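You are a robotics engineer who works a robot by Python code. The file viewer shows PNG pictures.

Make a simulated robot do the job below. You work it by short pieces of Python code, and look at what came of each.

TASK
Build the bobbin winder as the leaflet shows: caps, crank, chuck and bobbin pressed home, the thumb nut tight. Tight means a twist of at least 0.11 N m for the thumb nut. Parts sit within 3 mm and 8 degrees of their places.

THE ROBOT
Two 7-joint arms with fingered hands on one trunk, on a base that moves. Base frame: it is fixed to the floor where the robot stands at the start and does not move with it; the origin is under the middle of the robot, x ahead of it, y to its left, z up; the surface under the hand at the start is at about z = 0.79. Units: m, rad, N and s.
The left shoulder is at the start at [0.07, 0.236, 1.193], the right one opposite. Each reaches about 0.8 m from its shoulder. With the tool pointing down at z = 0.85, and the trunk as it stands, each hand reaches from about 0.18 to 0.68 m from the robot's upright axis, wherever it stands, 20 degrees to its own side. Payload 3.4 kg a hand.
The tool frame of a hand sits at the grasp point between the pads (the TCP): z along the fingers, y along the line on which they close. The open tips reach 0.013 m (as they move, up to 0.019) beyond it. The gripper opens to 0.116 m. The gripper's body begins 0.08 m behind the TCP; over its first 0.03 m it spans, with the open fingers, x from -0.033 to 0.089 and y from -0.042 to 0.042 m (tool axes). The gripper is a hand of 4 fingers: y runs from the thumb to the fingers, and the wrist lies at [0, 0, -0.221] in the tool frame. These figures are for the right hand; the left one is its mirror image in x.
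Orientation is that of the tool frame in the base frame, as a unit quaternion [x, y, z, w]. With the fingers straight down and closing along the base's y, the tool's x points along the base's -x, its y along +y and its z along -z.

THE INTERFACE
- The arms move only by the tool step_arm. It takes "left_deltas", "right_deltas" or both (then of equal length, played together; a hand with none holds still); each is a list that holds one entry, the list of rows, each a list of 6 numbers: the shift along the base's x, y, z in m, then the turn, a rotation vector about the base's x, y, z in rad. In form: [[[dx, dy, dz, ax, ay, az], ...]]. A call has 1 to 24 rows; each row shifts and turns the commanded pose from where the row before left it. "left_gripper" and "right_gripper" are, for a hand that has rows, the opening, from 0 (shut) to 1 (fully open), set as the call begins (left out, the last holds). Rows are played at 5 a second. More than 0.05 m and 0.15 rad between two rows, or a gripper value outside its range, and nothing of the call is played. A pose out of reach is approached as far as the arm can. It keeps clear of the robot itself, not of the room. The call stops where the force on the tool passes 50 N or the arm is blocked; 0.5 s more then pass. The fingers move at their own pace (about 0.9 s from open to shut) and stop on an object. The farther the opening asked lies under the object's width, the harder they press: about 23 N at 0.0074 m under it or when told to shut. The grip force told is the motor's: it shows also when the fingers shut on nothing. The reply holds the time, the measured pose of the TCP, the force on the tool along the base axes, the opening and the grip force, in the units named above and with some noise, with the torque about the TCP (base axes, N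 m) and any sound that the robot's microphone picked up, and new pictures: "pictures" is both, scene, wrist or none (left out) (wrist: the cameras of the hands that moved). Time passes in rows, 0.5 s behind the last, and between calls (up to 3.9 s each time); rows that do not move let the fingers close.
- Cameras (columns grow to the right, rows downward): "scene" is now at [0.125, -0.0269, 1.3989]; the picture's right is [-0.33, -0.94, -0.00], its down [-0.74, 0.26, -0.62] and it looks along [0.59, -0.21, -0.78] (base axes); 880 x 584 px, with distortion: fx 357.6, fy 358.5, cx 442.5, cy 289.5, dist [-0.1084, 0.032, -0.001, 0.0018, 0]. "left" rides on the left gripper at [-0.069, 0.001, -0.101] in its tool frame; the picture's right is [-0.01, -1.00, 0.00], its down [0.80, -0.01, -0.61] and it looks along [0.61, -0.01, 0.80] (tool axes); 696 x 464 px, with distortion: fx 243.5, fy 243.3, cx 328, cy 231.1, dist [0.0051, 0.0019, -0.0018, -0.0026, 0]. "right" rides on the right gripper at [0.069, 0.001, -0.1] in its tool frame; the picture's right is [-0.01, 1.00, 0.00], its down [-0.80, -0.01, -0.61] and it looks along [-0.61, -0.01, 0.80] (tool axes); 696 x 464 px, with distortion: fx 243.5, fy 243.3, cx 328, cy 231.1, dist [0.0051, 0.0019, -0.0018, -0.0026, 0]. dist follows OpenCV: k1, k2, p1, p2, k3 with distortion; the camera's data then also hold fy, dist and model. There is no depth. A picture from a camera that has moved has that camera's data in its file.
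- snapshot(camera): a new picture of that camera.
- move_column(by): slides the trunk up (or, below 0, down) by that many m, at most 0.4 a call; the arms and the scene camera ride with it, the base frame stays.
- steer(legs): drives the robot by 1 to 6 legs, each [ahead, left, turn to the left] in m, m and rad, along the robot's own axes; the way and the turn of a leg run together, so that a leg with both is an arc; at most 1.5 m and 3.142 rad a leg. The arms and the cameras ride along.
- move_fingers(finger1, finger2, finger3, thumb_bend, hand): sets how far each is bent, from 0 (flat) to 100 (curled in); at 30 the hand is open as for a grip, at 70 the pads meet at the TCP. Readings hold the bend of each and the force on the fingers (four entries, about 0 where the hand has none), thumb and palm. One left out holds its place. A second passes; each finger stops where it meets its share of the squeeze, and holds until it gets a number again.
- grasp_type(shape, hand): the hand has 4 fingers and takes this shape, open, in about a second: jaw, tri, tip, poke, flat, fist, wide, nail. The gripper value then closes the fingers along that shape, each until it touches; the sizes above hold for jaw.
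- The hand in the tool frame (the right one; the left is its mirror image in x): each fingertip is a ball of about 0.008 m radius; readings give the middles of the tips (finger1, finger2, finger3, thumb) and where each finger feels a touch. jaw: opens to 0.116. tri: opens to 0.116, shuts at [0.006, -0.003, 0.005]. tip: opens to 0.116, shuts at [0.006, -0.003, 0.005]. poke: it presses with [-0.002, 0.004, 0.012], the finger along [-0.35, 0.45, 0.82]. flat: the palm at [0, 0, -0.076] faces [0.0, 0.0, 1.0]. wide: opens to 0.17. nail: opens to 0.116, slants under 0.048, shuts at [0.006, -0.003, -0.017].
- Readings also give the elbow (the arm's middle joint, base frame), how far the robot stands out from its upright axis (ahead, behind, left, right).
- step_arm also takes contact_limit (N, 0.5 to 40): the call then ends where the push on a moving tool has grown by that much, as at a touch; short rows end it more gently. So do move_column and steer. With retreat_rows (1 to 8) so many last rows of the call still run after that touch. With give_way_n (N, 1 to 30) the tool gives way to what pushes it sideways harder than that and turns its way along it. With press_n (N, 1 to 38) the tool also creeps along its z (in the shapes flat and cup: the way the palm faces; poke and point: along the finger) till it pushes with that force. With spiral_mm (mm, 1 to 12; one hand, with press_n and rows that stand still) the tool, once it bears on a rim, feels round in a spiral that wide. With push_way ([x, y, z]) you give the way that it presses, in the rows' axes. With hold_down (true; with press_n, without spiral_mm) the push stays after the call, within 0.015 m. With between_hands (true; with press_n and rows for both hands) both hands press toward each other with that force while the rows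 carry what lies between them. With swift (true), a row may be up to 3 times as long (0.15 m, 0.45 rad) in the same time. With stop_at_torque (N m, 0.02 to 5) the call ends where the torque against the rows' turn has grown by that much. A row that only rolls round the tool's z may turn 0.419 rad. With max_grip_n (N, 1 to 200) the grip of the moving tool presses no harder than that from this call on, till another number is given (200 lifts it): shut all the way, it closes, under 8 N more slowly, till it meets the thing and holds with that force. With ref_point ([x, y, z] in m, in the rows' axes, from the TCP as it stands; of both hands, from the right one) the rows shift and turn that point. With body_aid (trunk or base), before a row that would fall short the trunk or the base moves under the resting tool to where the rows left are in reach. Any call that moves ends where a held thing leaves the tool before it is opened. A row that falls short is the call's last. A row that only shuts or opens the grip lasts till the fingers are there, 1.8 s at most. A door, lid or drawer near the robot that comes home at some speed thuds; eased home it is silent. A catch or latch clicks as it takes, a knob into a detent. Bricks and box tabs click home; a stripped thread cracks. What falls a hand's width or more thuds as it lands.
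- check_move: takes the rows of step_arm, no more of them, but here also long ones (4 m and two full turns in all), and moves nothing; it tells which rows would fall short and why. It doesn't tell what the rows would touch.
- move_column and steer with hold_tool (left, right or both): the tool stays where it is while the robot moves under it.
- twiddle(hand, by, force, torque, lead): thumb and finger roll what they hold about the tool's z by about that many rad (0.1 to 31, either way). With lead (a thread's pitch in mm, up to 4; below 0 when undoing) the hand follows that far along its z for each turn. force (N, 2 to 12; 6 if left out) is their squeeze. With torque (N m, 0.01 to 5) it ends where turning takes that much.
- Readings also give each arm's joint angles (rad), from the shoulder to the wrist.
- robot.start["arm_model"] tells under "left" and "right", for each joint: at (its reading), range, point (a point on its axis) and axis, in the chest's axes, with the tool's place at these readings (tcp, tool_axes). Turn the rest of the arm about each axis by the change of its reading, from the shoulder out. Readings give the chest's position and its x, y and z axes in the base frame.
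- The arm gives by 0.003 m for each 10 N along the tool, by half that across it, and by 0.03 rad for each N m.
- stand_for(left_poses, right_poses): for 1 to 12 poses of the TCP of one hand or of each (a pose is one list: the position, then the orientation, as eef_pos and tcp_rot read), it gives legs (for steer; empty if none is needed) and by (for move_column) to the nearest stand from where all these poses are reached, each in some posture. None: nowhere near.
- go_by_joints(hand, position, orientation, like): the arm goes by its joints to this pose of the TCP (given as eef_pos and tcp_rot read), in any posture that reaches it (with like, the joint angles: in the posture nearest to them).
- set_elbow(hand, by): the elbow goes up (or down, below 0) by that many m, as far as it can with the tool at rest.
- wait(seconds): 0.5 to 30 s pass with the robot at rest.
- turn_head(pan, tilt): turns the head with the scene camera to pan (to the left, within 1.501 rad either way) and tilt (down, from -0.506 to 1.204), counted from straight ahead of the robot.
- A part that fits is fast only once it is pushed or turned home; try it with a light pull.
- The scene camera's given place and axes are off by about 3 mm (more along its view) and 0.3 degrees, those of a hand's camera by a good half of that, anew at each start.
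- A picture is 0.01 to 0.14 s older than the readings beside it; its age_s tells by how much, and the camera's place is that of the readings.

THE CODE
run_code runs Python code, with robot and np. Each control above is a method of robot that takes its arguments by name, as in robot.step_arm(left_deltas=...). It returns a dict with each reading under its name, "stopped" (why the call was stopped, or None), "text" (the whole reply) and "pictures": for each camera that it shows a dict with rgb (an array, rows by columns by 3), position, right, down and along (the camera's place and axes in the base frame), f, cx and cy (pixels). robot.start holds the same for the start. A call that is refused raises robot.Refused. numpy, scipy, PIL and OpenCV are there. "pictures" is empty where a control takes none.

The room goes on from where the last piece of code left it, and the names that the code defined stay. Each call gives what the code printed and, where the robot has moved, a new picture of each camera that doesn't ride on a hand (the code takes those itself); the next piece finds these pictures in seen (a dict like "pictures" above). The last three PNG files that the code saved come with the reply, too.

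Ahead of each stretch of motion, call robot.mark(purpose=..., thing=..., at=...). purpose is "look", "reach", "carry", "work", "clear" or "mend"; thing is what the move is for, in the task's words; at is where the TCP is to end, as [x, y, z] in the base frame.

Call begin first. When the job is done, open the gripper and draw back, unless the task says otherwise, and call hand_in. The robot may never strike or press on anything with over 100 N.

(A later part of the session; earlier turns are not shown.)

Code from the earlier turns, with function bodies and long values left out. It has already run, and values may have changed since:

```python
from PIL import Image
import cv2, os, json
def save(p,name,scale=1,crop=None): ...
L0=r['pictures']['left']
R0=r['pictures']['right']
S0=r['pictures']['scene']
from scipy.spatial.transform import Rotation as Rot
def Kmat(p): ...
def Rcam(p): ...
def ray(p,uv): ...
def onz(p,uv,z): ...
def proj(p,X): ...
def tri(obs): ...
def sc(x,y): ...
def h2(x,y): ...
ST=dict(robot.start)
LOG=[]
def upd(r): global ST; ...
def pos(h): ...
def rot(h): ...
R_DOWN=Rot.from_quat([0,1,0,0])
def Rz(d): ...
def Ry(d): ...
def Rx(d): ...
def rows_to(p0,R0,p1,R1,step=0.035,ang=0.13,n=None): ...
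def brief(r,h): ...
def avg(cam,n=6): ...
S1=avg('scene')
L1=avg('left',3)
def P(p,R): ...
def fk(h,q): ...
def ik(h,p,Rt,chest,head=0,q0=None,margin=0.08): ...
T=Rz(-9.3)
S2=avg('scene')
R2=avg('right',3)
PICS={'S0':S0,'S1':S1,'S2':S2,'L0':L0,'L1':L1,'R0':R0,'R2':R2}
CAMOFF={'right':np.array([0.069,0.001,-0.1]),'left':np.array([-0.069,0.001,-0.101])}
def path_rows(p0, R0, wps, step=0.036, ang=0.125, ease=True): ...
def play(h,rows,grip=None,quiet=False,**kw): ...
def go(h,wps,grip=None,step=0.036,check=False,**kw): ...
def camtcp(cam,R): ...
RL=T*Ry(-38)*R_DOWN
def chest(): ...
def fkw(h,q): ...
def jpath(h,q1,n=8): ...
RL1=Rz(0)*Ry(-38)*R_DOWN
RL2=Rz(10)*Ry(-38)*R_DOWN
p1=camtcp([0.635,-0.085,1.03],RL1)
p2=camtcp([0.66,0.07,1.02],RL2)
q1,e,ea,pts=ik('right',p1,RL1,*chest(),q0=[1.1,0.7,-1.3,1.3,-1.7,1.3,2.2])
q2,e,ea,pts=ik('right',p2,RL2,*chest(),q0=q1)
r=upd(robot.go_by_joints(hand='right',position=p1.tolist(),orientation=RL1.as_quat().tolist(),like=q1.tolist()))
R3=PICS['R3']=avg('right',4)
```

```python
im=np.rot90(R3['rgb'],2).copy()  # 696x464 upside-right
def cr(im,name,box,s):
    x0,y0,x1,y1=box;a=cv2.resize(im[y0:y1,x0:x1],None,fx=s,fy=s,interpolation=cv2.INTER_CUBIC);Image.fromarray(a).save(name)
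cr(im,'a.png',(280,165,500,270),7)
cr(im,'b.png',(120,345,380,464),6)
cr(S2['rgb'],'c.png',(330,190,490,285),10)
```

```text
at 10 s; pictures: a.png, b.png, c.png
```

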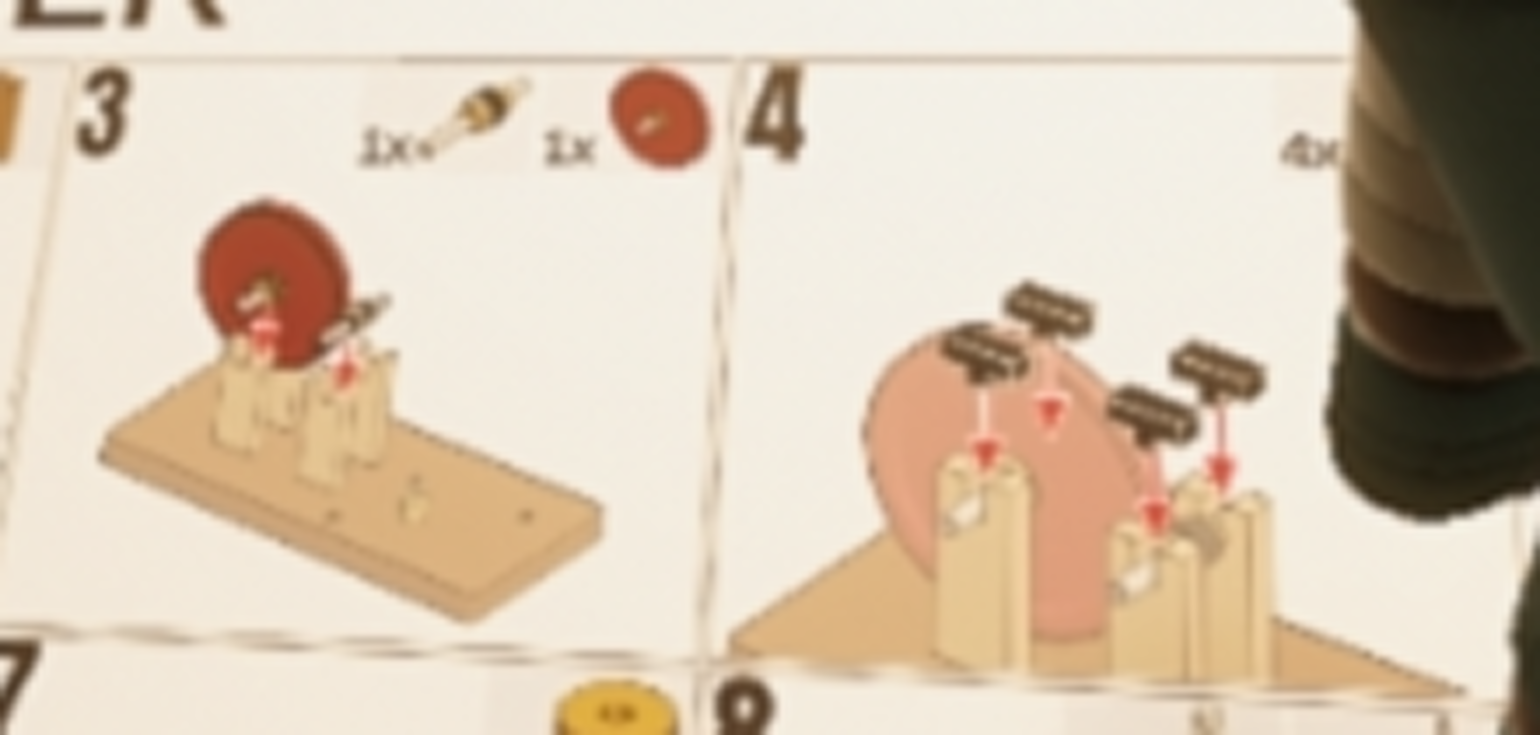

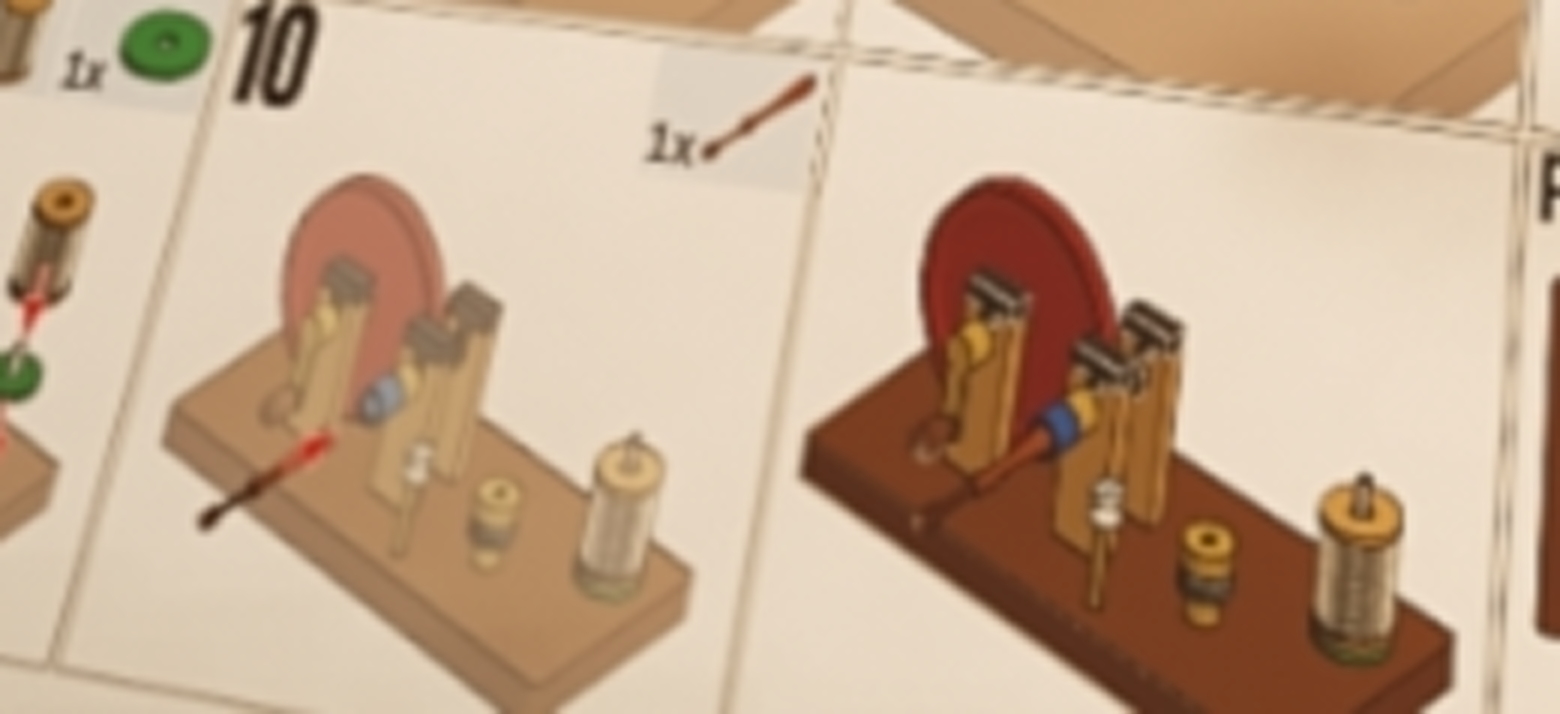

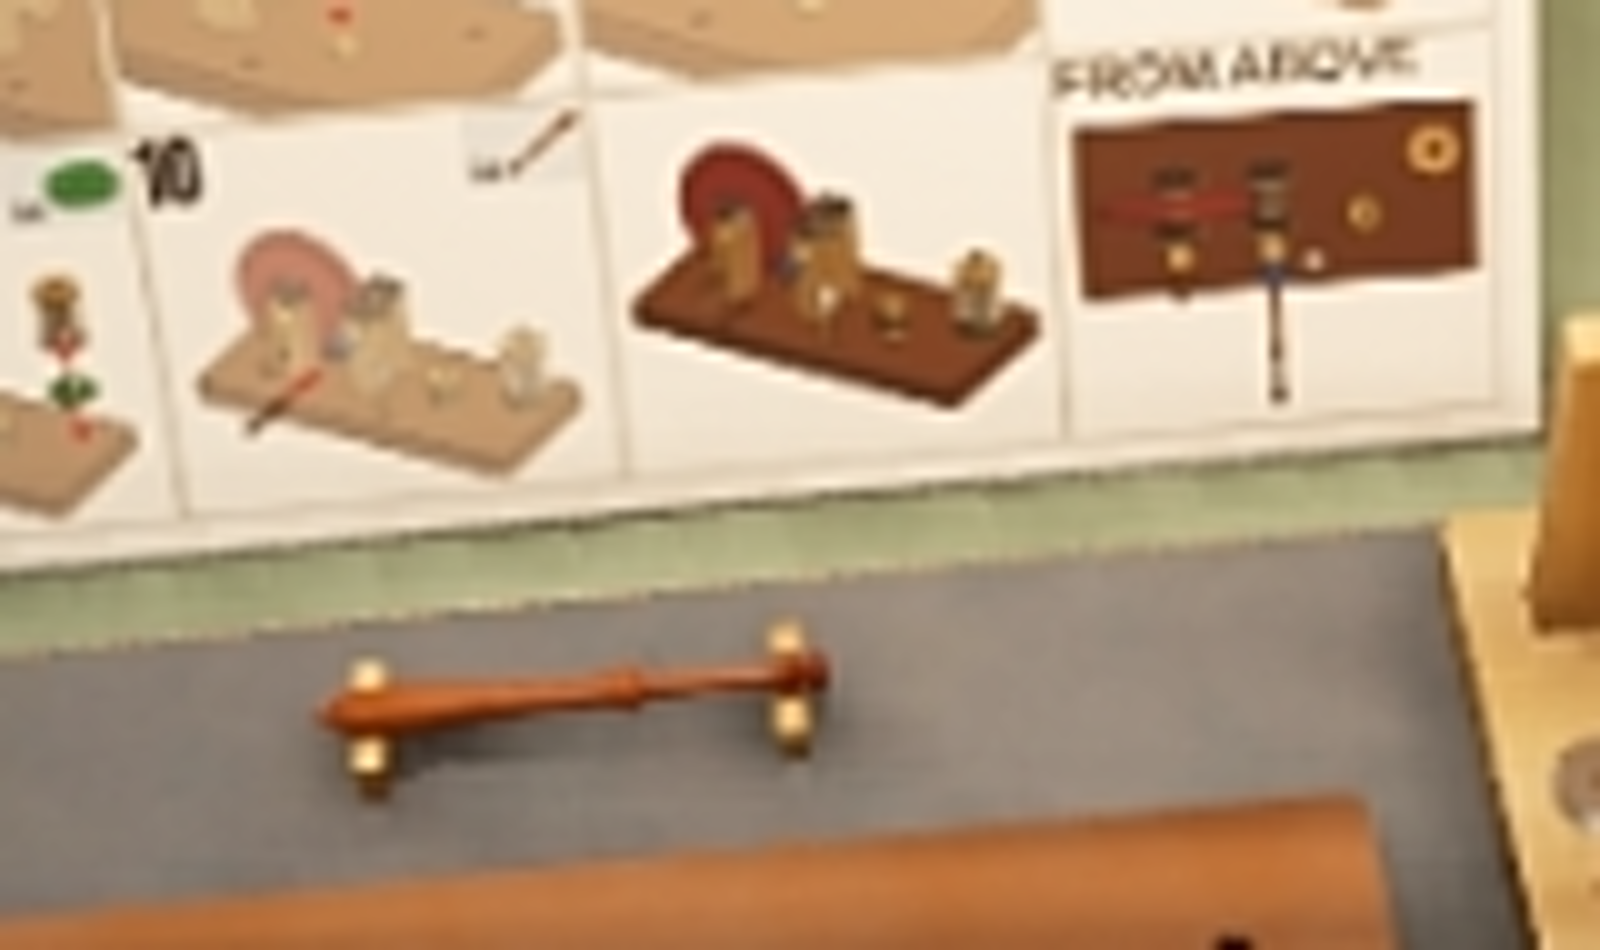

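```python
from PIL import ImageDraw
def view(p,name,box,s,pts=None,segs=None,rot180=False,gamma=1.0,grid=10):
    x0,y0,x1,y1=[int(v) for v in box];src=p['rgb']
    if gamma!=1: src=(255*(src/255.)**gamma).astype(np.uint8)
    M=np.array([[s,0,-(x0-0.5)*s-0.5],[0,s,-(y0-0.5)*s-0.5]],float)
    a=cv2.warpAffine(src,M,(int((x1-x0)*s),int((y1-y0)*s)),flags=cv2.INTER_CUBIC)
    f=lambda uv:(M[:,:2]@np.array(uv)+M[:,2])
    if segs is not None:
        for sg in segs:
            uv=np.array([f(u) for u in proj(p,sg)]);cv2.polylines(a,[(uv*16).astype(np.int32)],False,(0,255,255),1,cv2.LINE_AA,4)
    if pts is not None:
        for u in proj(p,pts):
            c=f(u);cv2.drawMarker(a,(int(round(c[0])),int(round(c[1]))),(255,0,255),cv2.MARKER_CROSS,12,1)
    if grid:
        for x in range(-(-x0//grid)*grid,x1,grid):
            c=int(round(f((x,0))[0]));cv2.line(a,(c,0),(c,8),(0,0,255),1);cv2.putText(a,str(x),(c-12,20),0,0.4,(0,0,255),1,cv2.LINE_AA)
        for y in range(-(-y0//grid)*grid,y1,grid):
            c=int(round(f((0,y))[1]));cv2.line(a,(0,c),(8,c),(0,0,255),1);cv2.putText(a,str(y),(10,c+4),0,0.4,(0,0,255),1,cv2.LINE_AA)
    if name: Image.fromarray(a).save(name)
    return a
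view(S2,'a.png',(470,200,630,320),10)
view(R2,'b.png',(210,100,370,260),9)
view(S0,'c.png',(405,200,545,320),10)
```

```text
at 10 s; pictures: a.png, b.png, c.png
```

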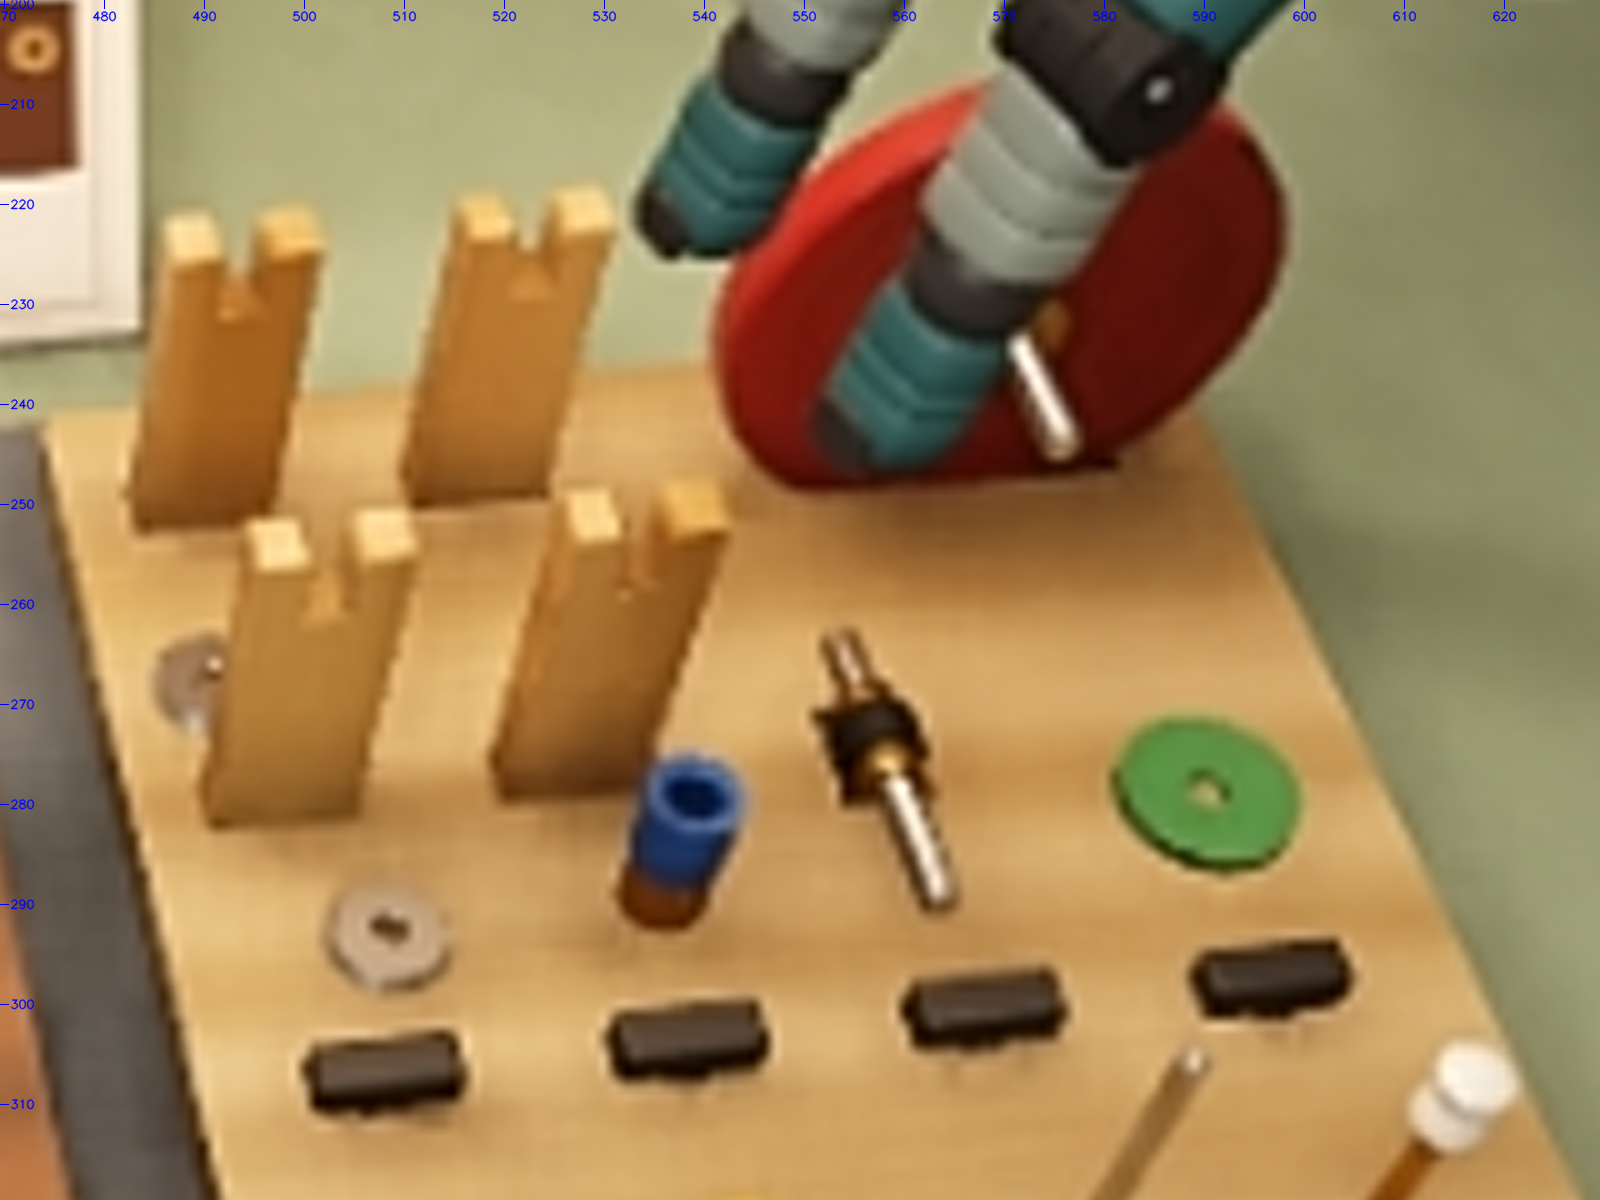

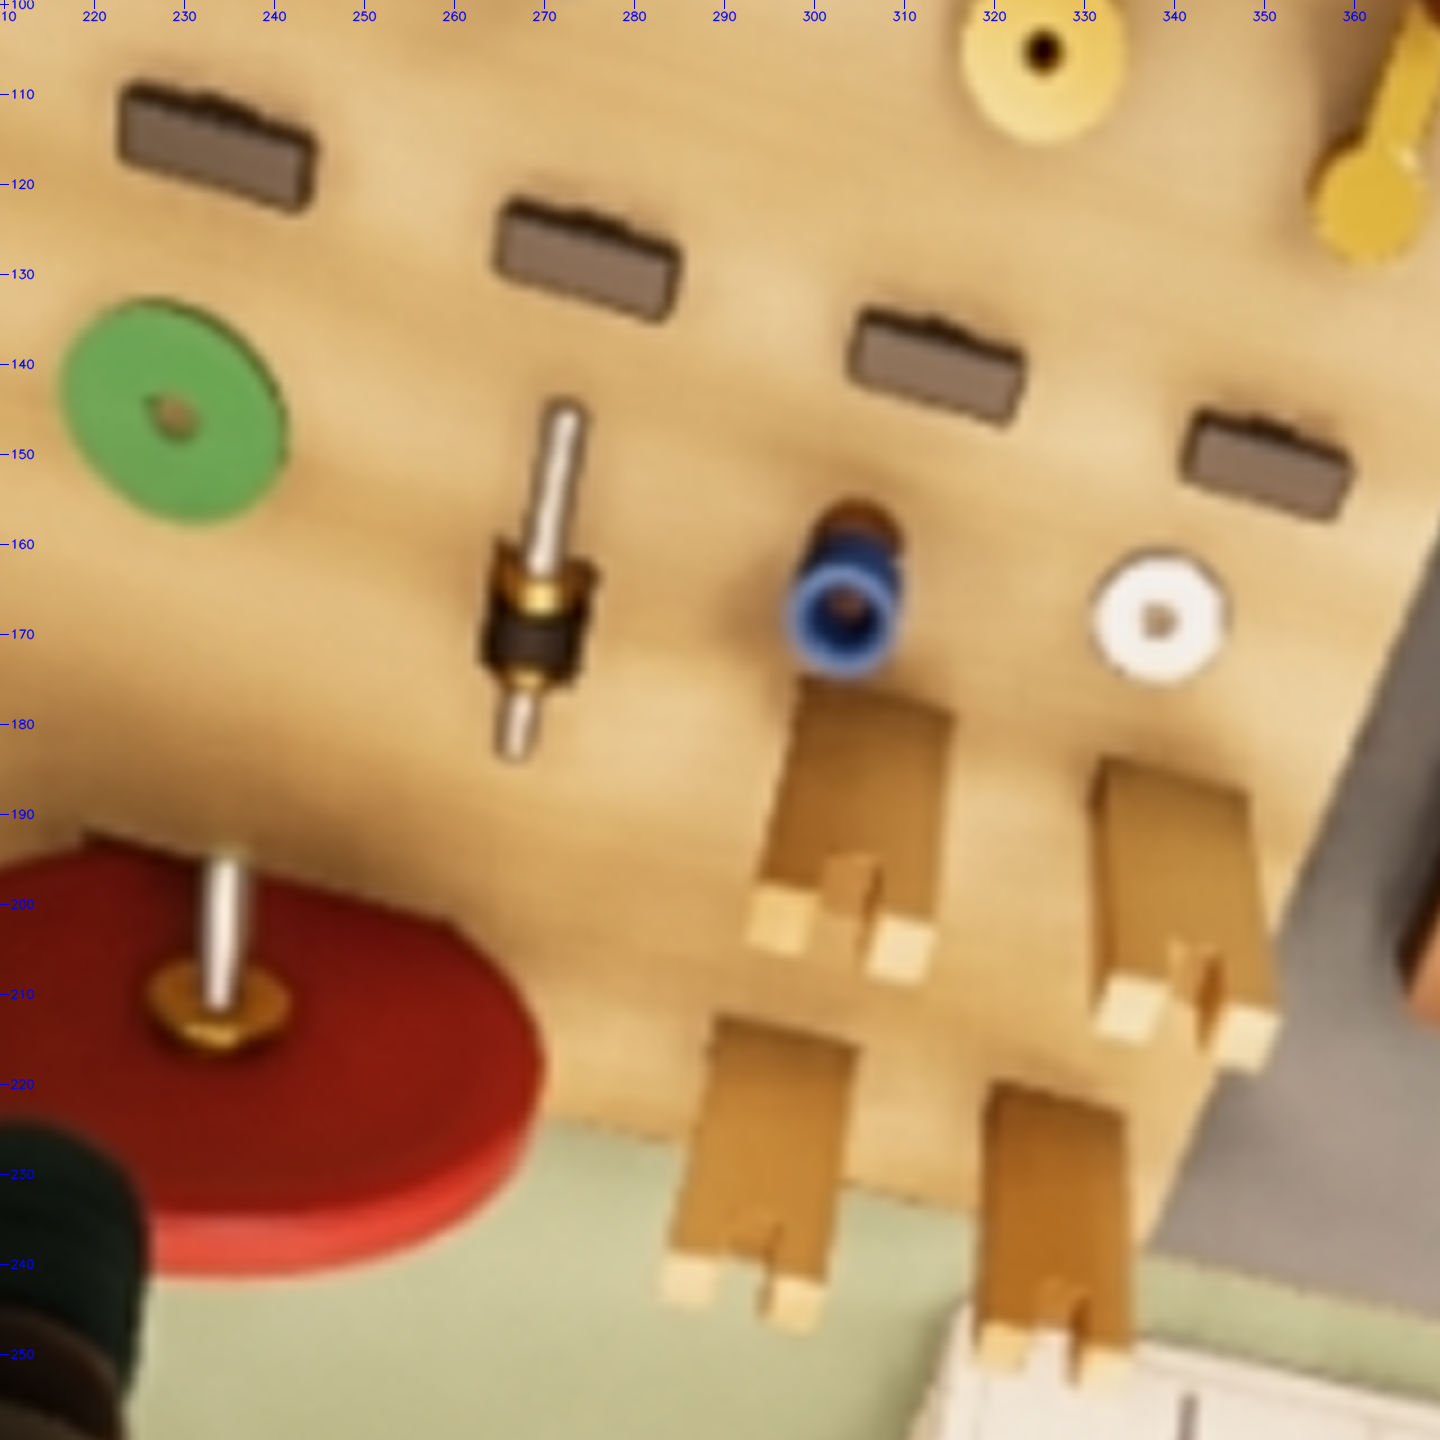

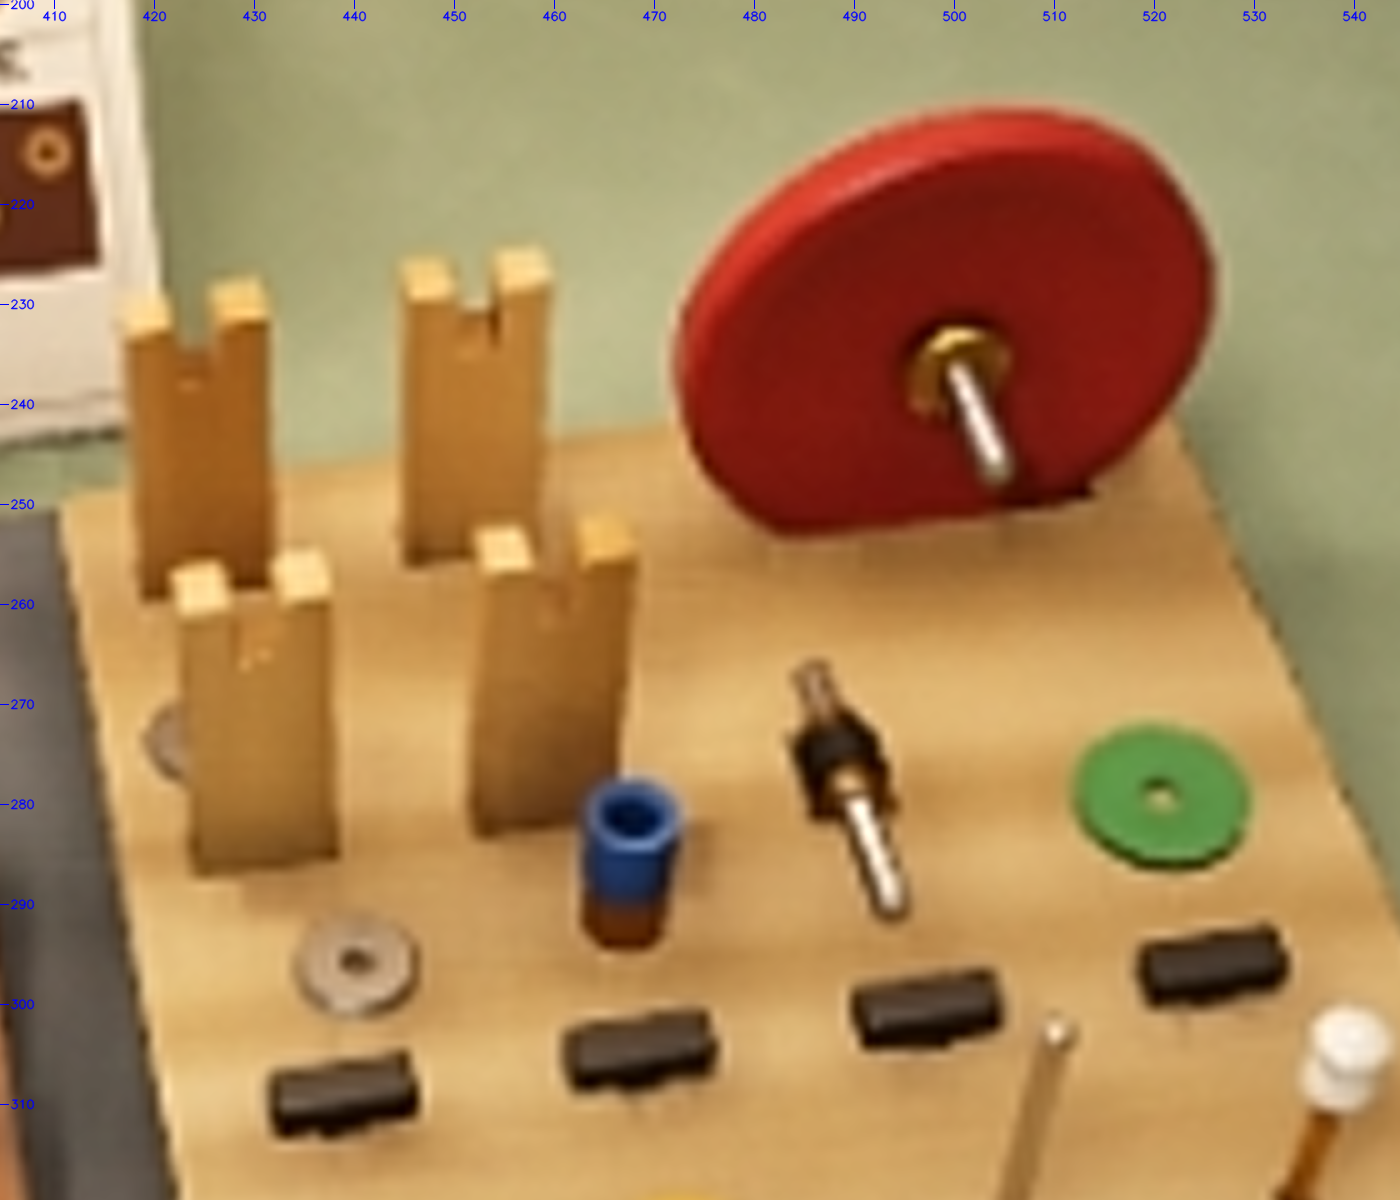

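```python
def mk(x0,y0,s): return lambda X,Y:(x0-0.5+(X+0.5)/s,y0-0.5+(Y+0.5)/s)
a=mk(470,200,10);b=mk(210,100,9);c=mk(405,200,10)
O={'NL_l':[(S2,a(277,544)),(R2,b(1245,1037)),(S0,c(201,589))],
'NL_r':[(S2,a(384,535)),(R2,b(1133,1010)),(S0,c(302,575))],
'NR_l':[(S2,a(594,515)),(R2,b(902,950)),(S0,c(502,551))],
'NR_r':[(S2,a(696,506)),(R2,b(783,920)),(S0,c(606,539))],
'FL_l':[(S2,a(192,239)),(R2,b(1104,1368)),(S0,c(147,314))],
'FL_r':[(S2,a(290,232)),(R2,b(1003,1347)),(S0,c(238,301))],
'FR_l':[(S2,a(485,217)),(R2,b(794,1304)),(S0,c(427,281))],
'FR_r':[(S2,a(582,210)),(R2,b(690,1281)),(S0,c(523,269))],
'NLfoot_l':[(S2,a(210,830)),(R2,b(1248,793)),(S0,c(194,877))],
'NLfoot_r':[(S2,a(356,816)),(R2,b(1103,758)),(S0,c(337,859))],
'felt':[(S2,a(1208,790)),(R2,b(172,416)),(S0,c(1161,794))],
'washer':[(S2,a(390,928)),(R2,b(1159,621)),(S0,c(357,961))],
'chuck':[(S2,a(693,796)),(R2,b(844,621)),(S0,c(631,816))],
'cap1':[(S2,a(384,1062)),(R2,b(1267,474)),(S0,c(342,1085))],
'cap2':[(S2,a(690,1032)),(R2,b(937,376)),(S0,c(639,1042))],
'cap3':[(S2,a(985,998)),(R2,b(586,270)),(S0,c(927,1000))],
'cap4':[(S2,a(1273,968)),(R2,b(215,158)),(S0,c(1214,959))],
'spF':[(S2,a(938,895)),(R2,b(568,408)),(S0,c(892,903))],
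'spB':[(S2,a(840,638)),(R2,b(513,752)),(S0,c(812,670))],
'axF':[(S2,a(1060,445)),(R2,b(227,858)),(S0,c(999,472))]}
PT={}
for k,o in O.items():
    X,res=tri(o);PT[k]=X;print(k,X,T.inv().apply(X),*res)
for k in('NL','NR','FL','FR'):
    d=PT[k+'_l']-PT[k+'_r'];print(k,np.linalg.norm(d),-np.degrees(np.arctan2(d[0],d[1])))
d=PT['cap1']-PT['cap4'];print(np.linalg.norm(d),-np.degrees(np.arctan2(d[0],d[1])))
```

```text
NL_l [ 0.5894 -0.1542  0.8918] [ 0.6065 -0.0569  0.8918] [0. 0.] [0.3 0.8] [0.4 0.5]
NL_r [ 0.5858 -0.174   0.8924] [ 0.6062 -0.077   0.8924] [-0.1 -0.1] [0.3 0.6] [0.5 0.5]
NR_l [ 0.5788 -0.2133  0.893 ] [ 0.6056 -0.117   0.893 ] [-0.2  0.1] [0.4 0.6] [0.6 0.2]
NR_r [ 0.5755 -0.2333  0.893 ] [ 0.6056 -0.1372  0.893 ] [0.  0.1] [0.3 0.5] [0.3 0.2]
FL_l [ 0.6687 -0.1673  0.8915] [ 0.6869 -0.057   0.8915] [0.1 0.3] [0.1 1.1] [0.3 0.5]
FL_r [ 0.6659 -0.1869  0.8913] [ 0.6873 -0.0768  0.8913] [-0.   0.2] [0.2 1. ] [0.5 0.6]
FR_l [ 0.6602 -0.2269  0.8904] [ 0.6882 -0.1172  0.8904] [-0.1  0.1] [0.3 0.7] [0.5 0.3]
FR_r [ 0.6558 -0.2464  0.8917] [ 0.687  -0.1372  0.8917] [0. 0.] [0.2 0.6] [0.2 0.3]
NLfoot_l [ 0.5848 -0.1485  0.8104] [ 0.6012 -0.0521  0.8104] [-0.   0.1] [0.4 0.9] [0.6 0.4]
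NLfoot_r [ 0.5803 -0.1785  0.8101] [ 0.6016 -0.0824  0.8101] [-0.1  0. ] [0.3 0.4] [0.4 0.2]
felt [ 0.5335 -0.3487  0.817 ] [ 0.5829 -0.2579  0.817 ] [-0.1 -0.2] [0.4 0.1] [0.4 0.1]
washer [ 0.549  -0.1724  0.8156] [ 0.5696 -0.0814  0.8156] [-0.1  0.1] [0.4 0.6] [0.6 0.2]
chuck [ 0.5437 -0.229   0.8453] [ 0.5735 -0.1381  0.8453] [-0.  -0.1] [0.4 0.5] [0.5 0.3]
cap1 [ 0.5181 -0.1582  0.8192] [ 0.5368 -0.0724  0.8192] [0. 0.] [0.4 0.6] [0.4 0.3]
cap2 [ 0.5081 -0.2177  0.8195] [ 0.5366 -0.1328  0.8195] [-0.1 -0.2] [0.3 0.2] [0.4 0.2]
cap3 [ 0.4986 -0.2771  0.8197] [ 0.5369 -0.1929  0.8197] [-0.2 -0.1] [0.4 0.2] [0.5 0.1]
cap4 [ 0.489  -0.337   0.8192] [ 0.537  -0.2535  0.8192] [-0.2 -0.2] [-0.1 -0.2] [0.1 0. ]
spF [ 0.5224 -0.2797  0.821 ] [ 0.5607 -0.1916  0.821 ] [ 0.3 -0. ] [0.6 0.8] [0.3 0.3]
spB [ 0.5896 -0.2913  0.8188] [ 0.6289 -0.1922  0.8188] [0. 0.] [0.3 0.3] [0.3 0.1]
axF [ 0.5947 -0.3327  0.8611] [ 0.6406 -0.2322  0.8611] [ 0.1 -0. ] [0.3 0.3] [0.2 0.1]
NL 0.020093313783842805 -10.100676613215258
NR 0.020237671538706863 -9.343680616145704
FL 0.01980276763823901 -8.190029125401932
FR 0.020016573924185956 -12.85906055388559
0.18114500998740102 -9.229966684142356
at 10 s; pictures: none, as the robot has not moved
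```

```python
T=Rz(-9.25)
def W(x,y,z): return T.apply([x,y,z])
def Tb(p): return T.inv().apply(p)
RD=T*R_DOWN
hov=W(0.6063,-0.067,0.95)
robot.mark(purpose='reach',thing='upright',at=hov.tolist())
r=upd(robot.grasp_type(shape='tip',hand='right'))
print(r['right_fingertips'],r['right_bend'],r['right_gripper_width'])
go('right',[(hov,RD)],check=True)
r=go('right',[(hov,RD)],grip=0.044/0.116)
print(r['text'])
R4=PICS['R4']=avg('right',4);S4=PICS['S4']=avg('scene',3)
view(R4,'a.png',(0,0,696,464),2,grid=50)
```

```text
[[0.0186, 0.0662, 0.005], [-0.019, 0.0656, 0.0051], [-0.0193, -0.066, 0.0051], [0.019, -0.0651, 0.005]] [30.0, 30.0, 30.0, 30.0] 0.1159
8 every row is in reach
right fingertips at the last pose, as now bent (base frame): [[0.58, -0.095, 0.945], [0.617, -0.101, 0.945], [0.596, -0.231, 0.945], [0.558, -0.225, 0.945]]
[13.5] right p=[ 0.5873 -0.1628  0.9517] ypr=[-9.3 -0.1 -0.2] F=[-0.7, -0.3, -0.8] T=[-0.01, -0.02, 0.01] w=0.0438 g=0.1 stop=None
clock: 13.5
left_eef_pos: [0.5166, 0.3307, 1.0188]
left_tcp_rot: [-0.648, 0.762, -0.001, -0.001]
left_ft_force: [-0.8, 0.0, -1.3]
left_torque: [0.01, 0.0, -0.03]
left_gripper_width: 0.1159
left_gripper_force: 0.0
left_shape: jaw
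left_bend: [30.0, 30.0, 30.0, 30.0]
left_finger forces: [0.1, 0.0, 0.0, 0.0, 0.0, 0.1]
left_fingertips: [[-0.0183, 0.0659, 0.0048], [0.0187, 0.0664, 0.0053], [0.0191, -0.0664, 0.0044], [-0.0198, -0.0661, 0.0052]]
left_joint angles: [1.531, 0.827, -1.372, 1.796, -1.56, 1.735, 0.67]
left_elbow: [0.2898, 0.5324, 1.1886]
right_eef_pos: [0.5873, -0.1628, 0.9517]
right_tcp_rot: [0.081, 0.997, -0.002, 0.001]
right_ft_force: [-0.7, -0.3, -0.8]
right_torque: [-0.01, -0.02, 0.01]
right_gripper_width: 0.0438
right_gripper_force: 0.1
right_shape: tip
right_bend: [55.0, 55.0, 55.0, 55.0]
right_finger forces: [0.0, 0.0, 0.0, 0.0, 0.0, 0.1]
right_fingertips: [[0.0194, 0.0305, 0.0051], [-0.0187, 0.0294, 0.0056], [-0.0189, -0.0299, 0.0051], [0.019, -0.0298, 0.0039]]
right_joint angles: [1.161, 1.091, -1.122, 1.775, -1.742, 1.686, 2.506]
right_elbow: [0.3491, -0.3534, 1.1422]
right joints allow a turn about the tool's z of: [0.524, -5.411]
trunk travel left (down, up): [-0.699, 0.241]
robot x, y, heading: [0.0743, 0.0787, 0.135]
stands out: [0.553, 0.263, 0.487, 0.539]
chest position: [0.0774, 0.0786, 1.1908]
chest axes: [[0.9903, 0.1391, -0.0028], [-0.1391, 0.9903, 0.0004], [0.0028, 0.0, 1.0]]
head pan, tilt: [-0.421, 0.949]
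at 13 s; pictures: scene, a.png
```

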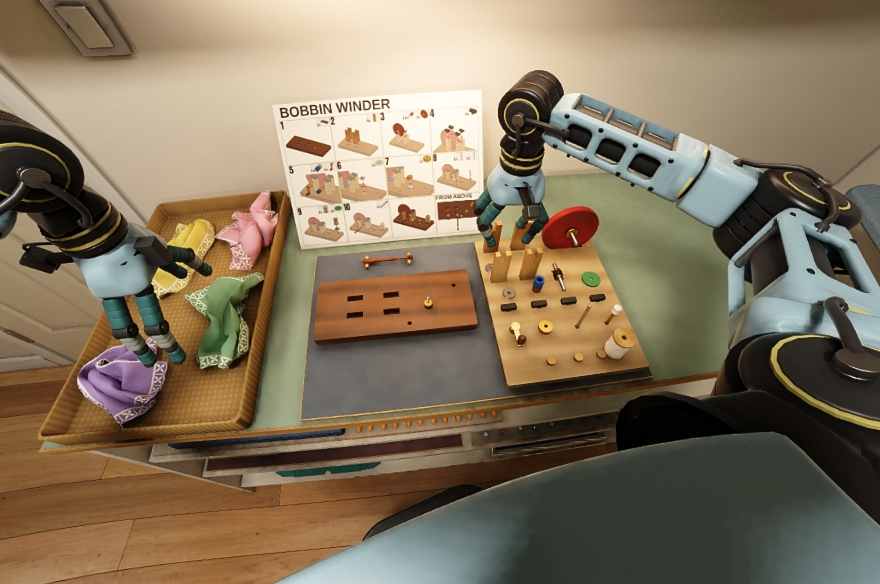

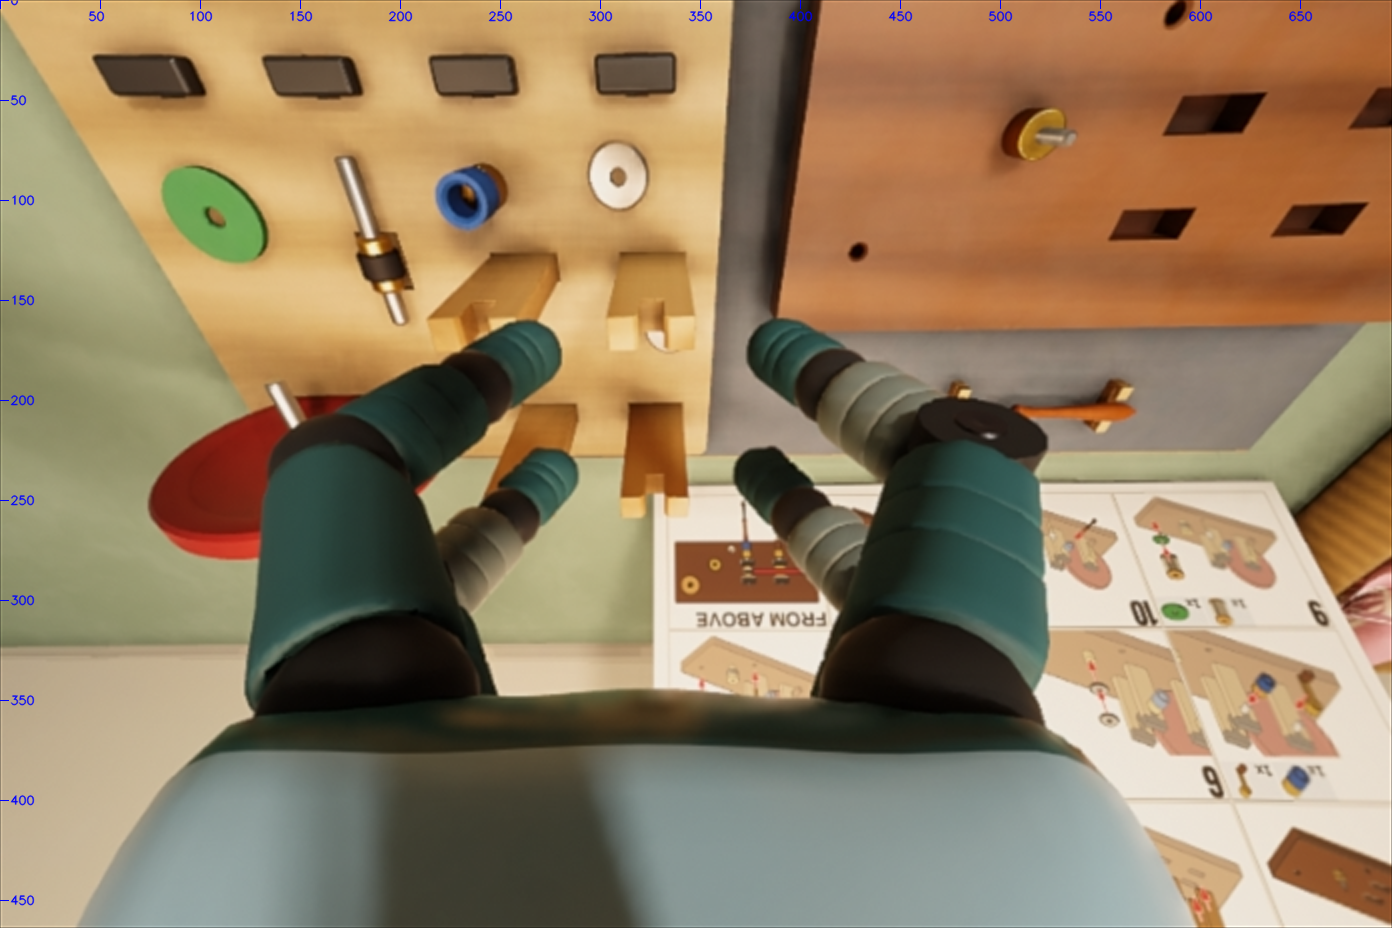

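```python
CAMR={'right':np.array([[-0.01,1,0],[-0.8,-0.01,-0.61],[-0.61,-0.01,0.8]]).T,'left':np.array([[-0.01,-1,0],[0.8,-0.01,-0.61],[0.61,-0.01,0.8]]).T}
# mount as given, from the logged pairs of readings and camera data
def mount(p,P,Q):
    R=Rot.from_quat(Q);return R.inv().apply(p['position']-np.array(P)),R.inv().as_matrix()@Rcam(p)
for p,l in((R0,robot.start),(R2,LOG[2]),(R3,LOG[3]),(R4,LOG[5])):
    t,M=mount(p,l['right_eef_pos'],l['right_tcp_rot']);print(t,M.T.ravel())
def toolcam(h,p):
    q=dict(p);U,_,Vt=np.linalg.svd(CAMR[h]);M=U@Vt
    q.update(position=CAMOFF[h],right=M[:,0],down=M[:,1],along=M[:,2]);return q
def onplane(p,uv,n,d0):
    o,d=ray(p,uv);n=np.array(n,float);return o+d*(d0-o@n)/(d@n)
tc=toolcam('right',R4)
print(proj(tc,ST['right_fingertips']))
for uv in [(262,178),(238,190),(172,228),(180,335)]: print(uv,onplane(tc,uv,[1,0,0],0.019))
tc0=toolcam('right',R2)
print(proj(tc0,robot.start['right_fingertips']))
for uv in [(183,180),(180,195),(155,240),(180,335)]: print(uv,onplane(tc0,uv,[1,0,0],0.019))
view(R4,'a.png',(200,20,400,200),8,pts=list(PT.values()))
view(R4,'b.png',(400,0,696,170),5)
```

```text
[ 0.0686  0.0012 -0.1005] [-0.0077  1.      0.0009 -0.7959 -0.0056 -0.6055 -0.6054 -0.0054  0.7959]
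[ 0.0683  0.0007 -0.1   ] [-0.0082  1.      0.0006 -0.7945 -0.0061 -0.6072 -0.6071 -0.0055  0.7946]
[ 0.0667  0.0009 -0.0996] [-0.0091  1.     -0.0001 -0.7952 -0.0072 -0.6063 -0.6062 -0.0054  0.7953]
[ 0.0691  0.     -0.0998] [-0.0107  0.9999 -0.0016 -0.7957 -0.0095 -0.6056 -0.6056 -0.0052  0.7958]
[[392.7475 178.3759]
 [380.4641 240.753 ]
 [275.0787 242.5239]
 [262.9938 181.5471]]
(262, 178) [ 0.019  -0.0311  0.0077]
(238, 190) [ 0.019  -0.039  -0.0042]
(172, 228) [ 0.019  -0.0536 -0.032 ]
(180, 335) [ 0.019  -0.0318 -0.0714]
[[469.0906 179.1266]
 [445.0541 241.092 ]
 [210.966  243.5641]
 [187.6799 181.0309]]
(183, 180) [ 0.019  -0.0678  0.0061]
(180, 195) [ 0.019  -0.0622 -0.0084]
(155, 240) [ 0.019  -0.0558 -0.0385]
(180, 335) [ 0.019  -0.0318 -0.0714]
at 13 s; pictures: a.png, b.png
```

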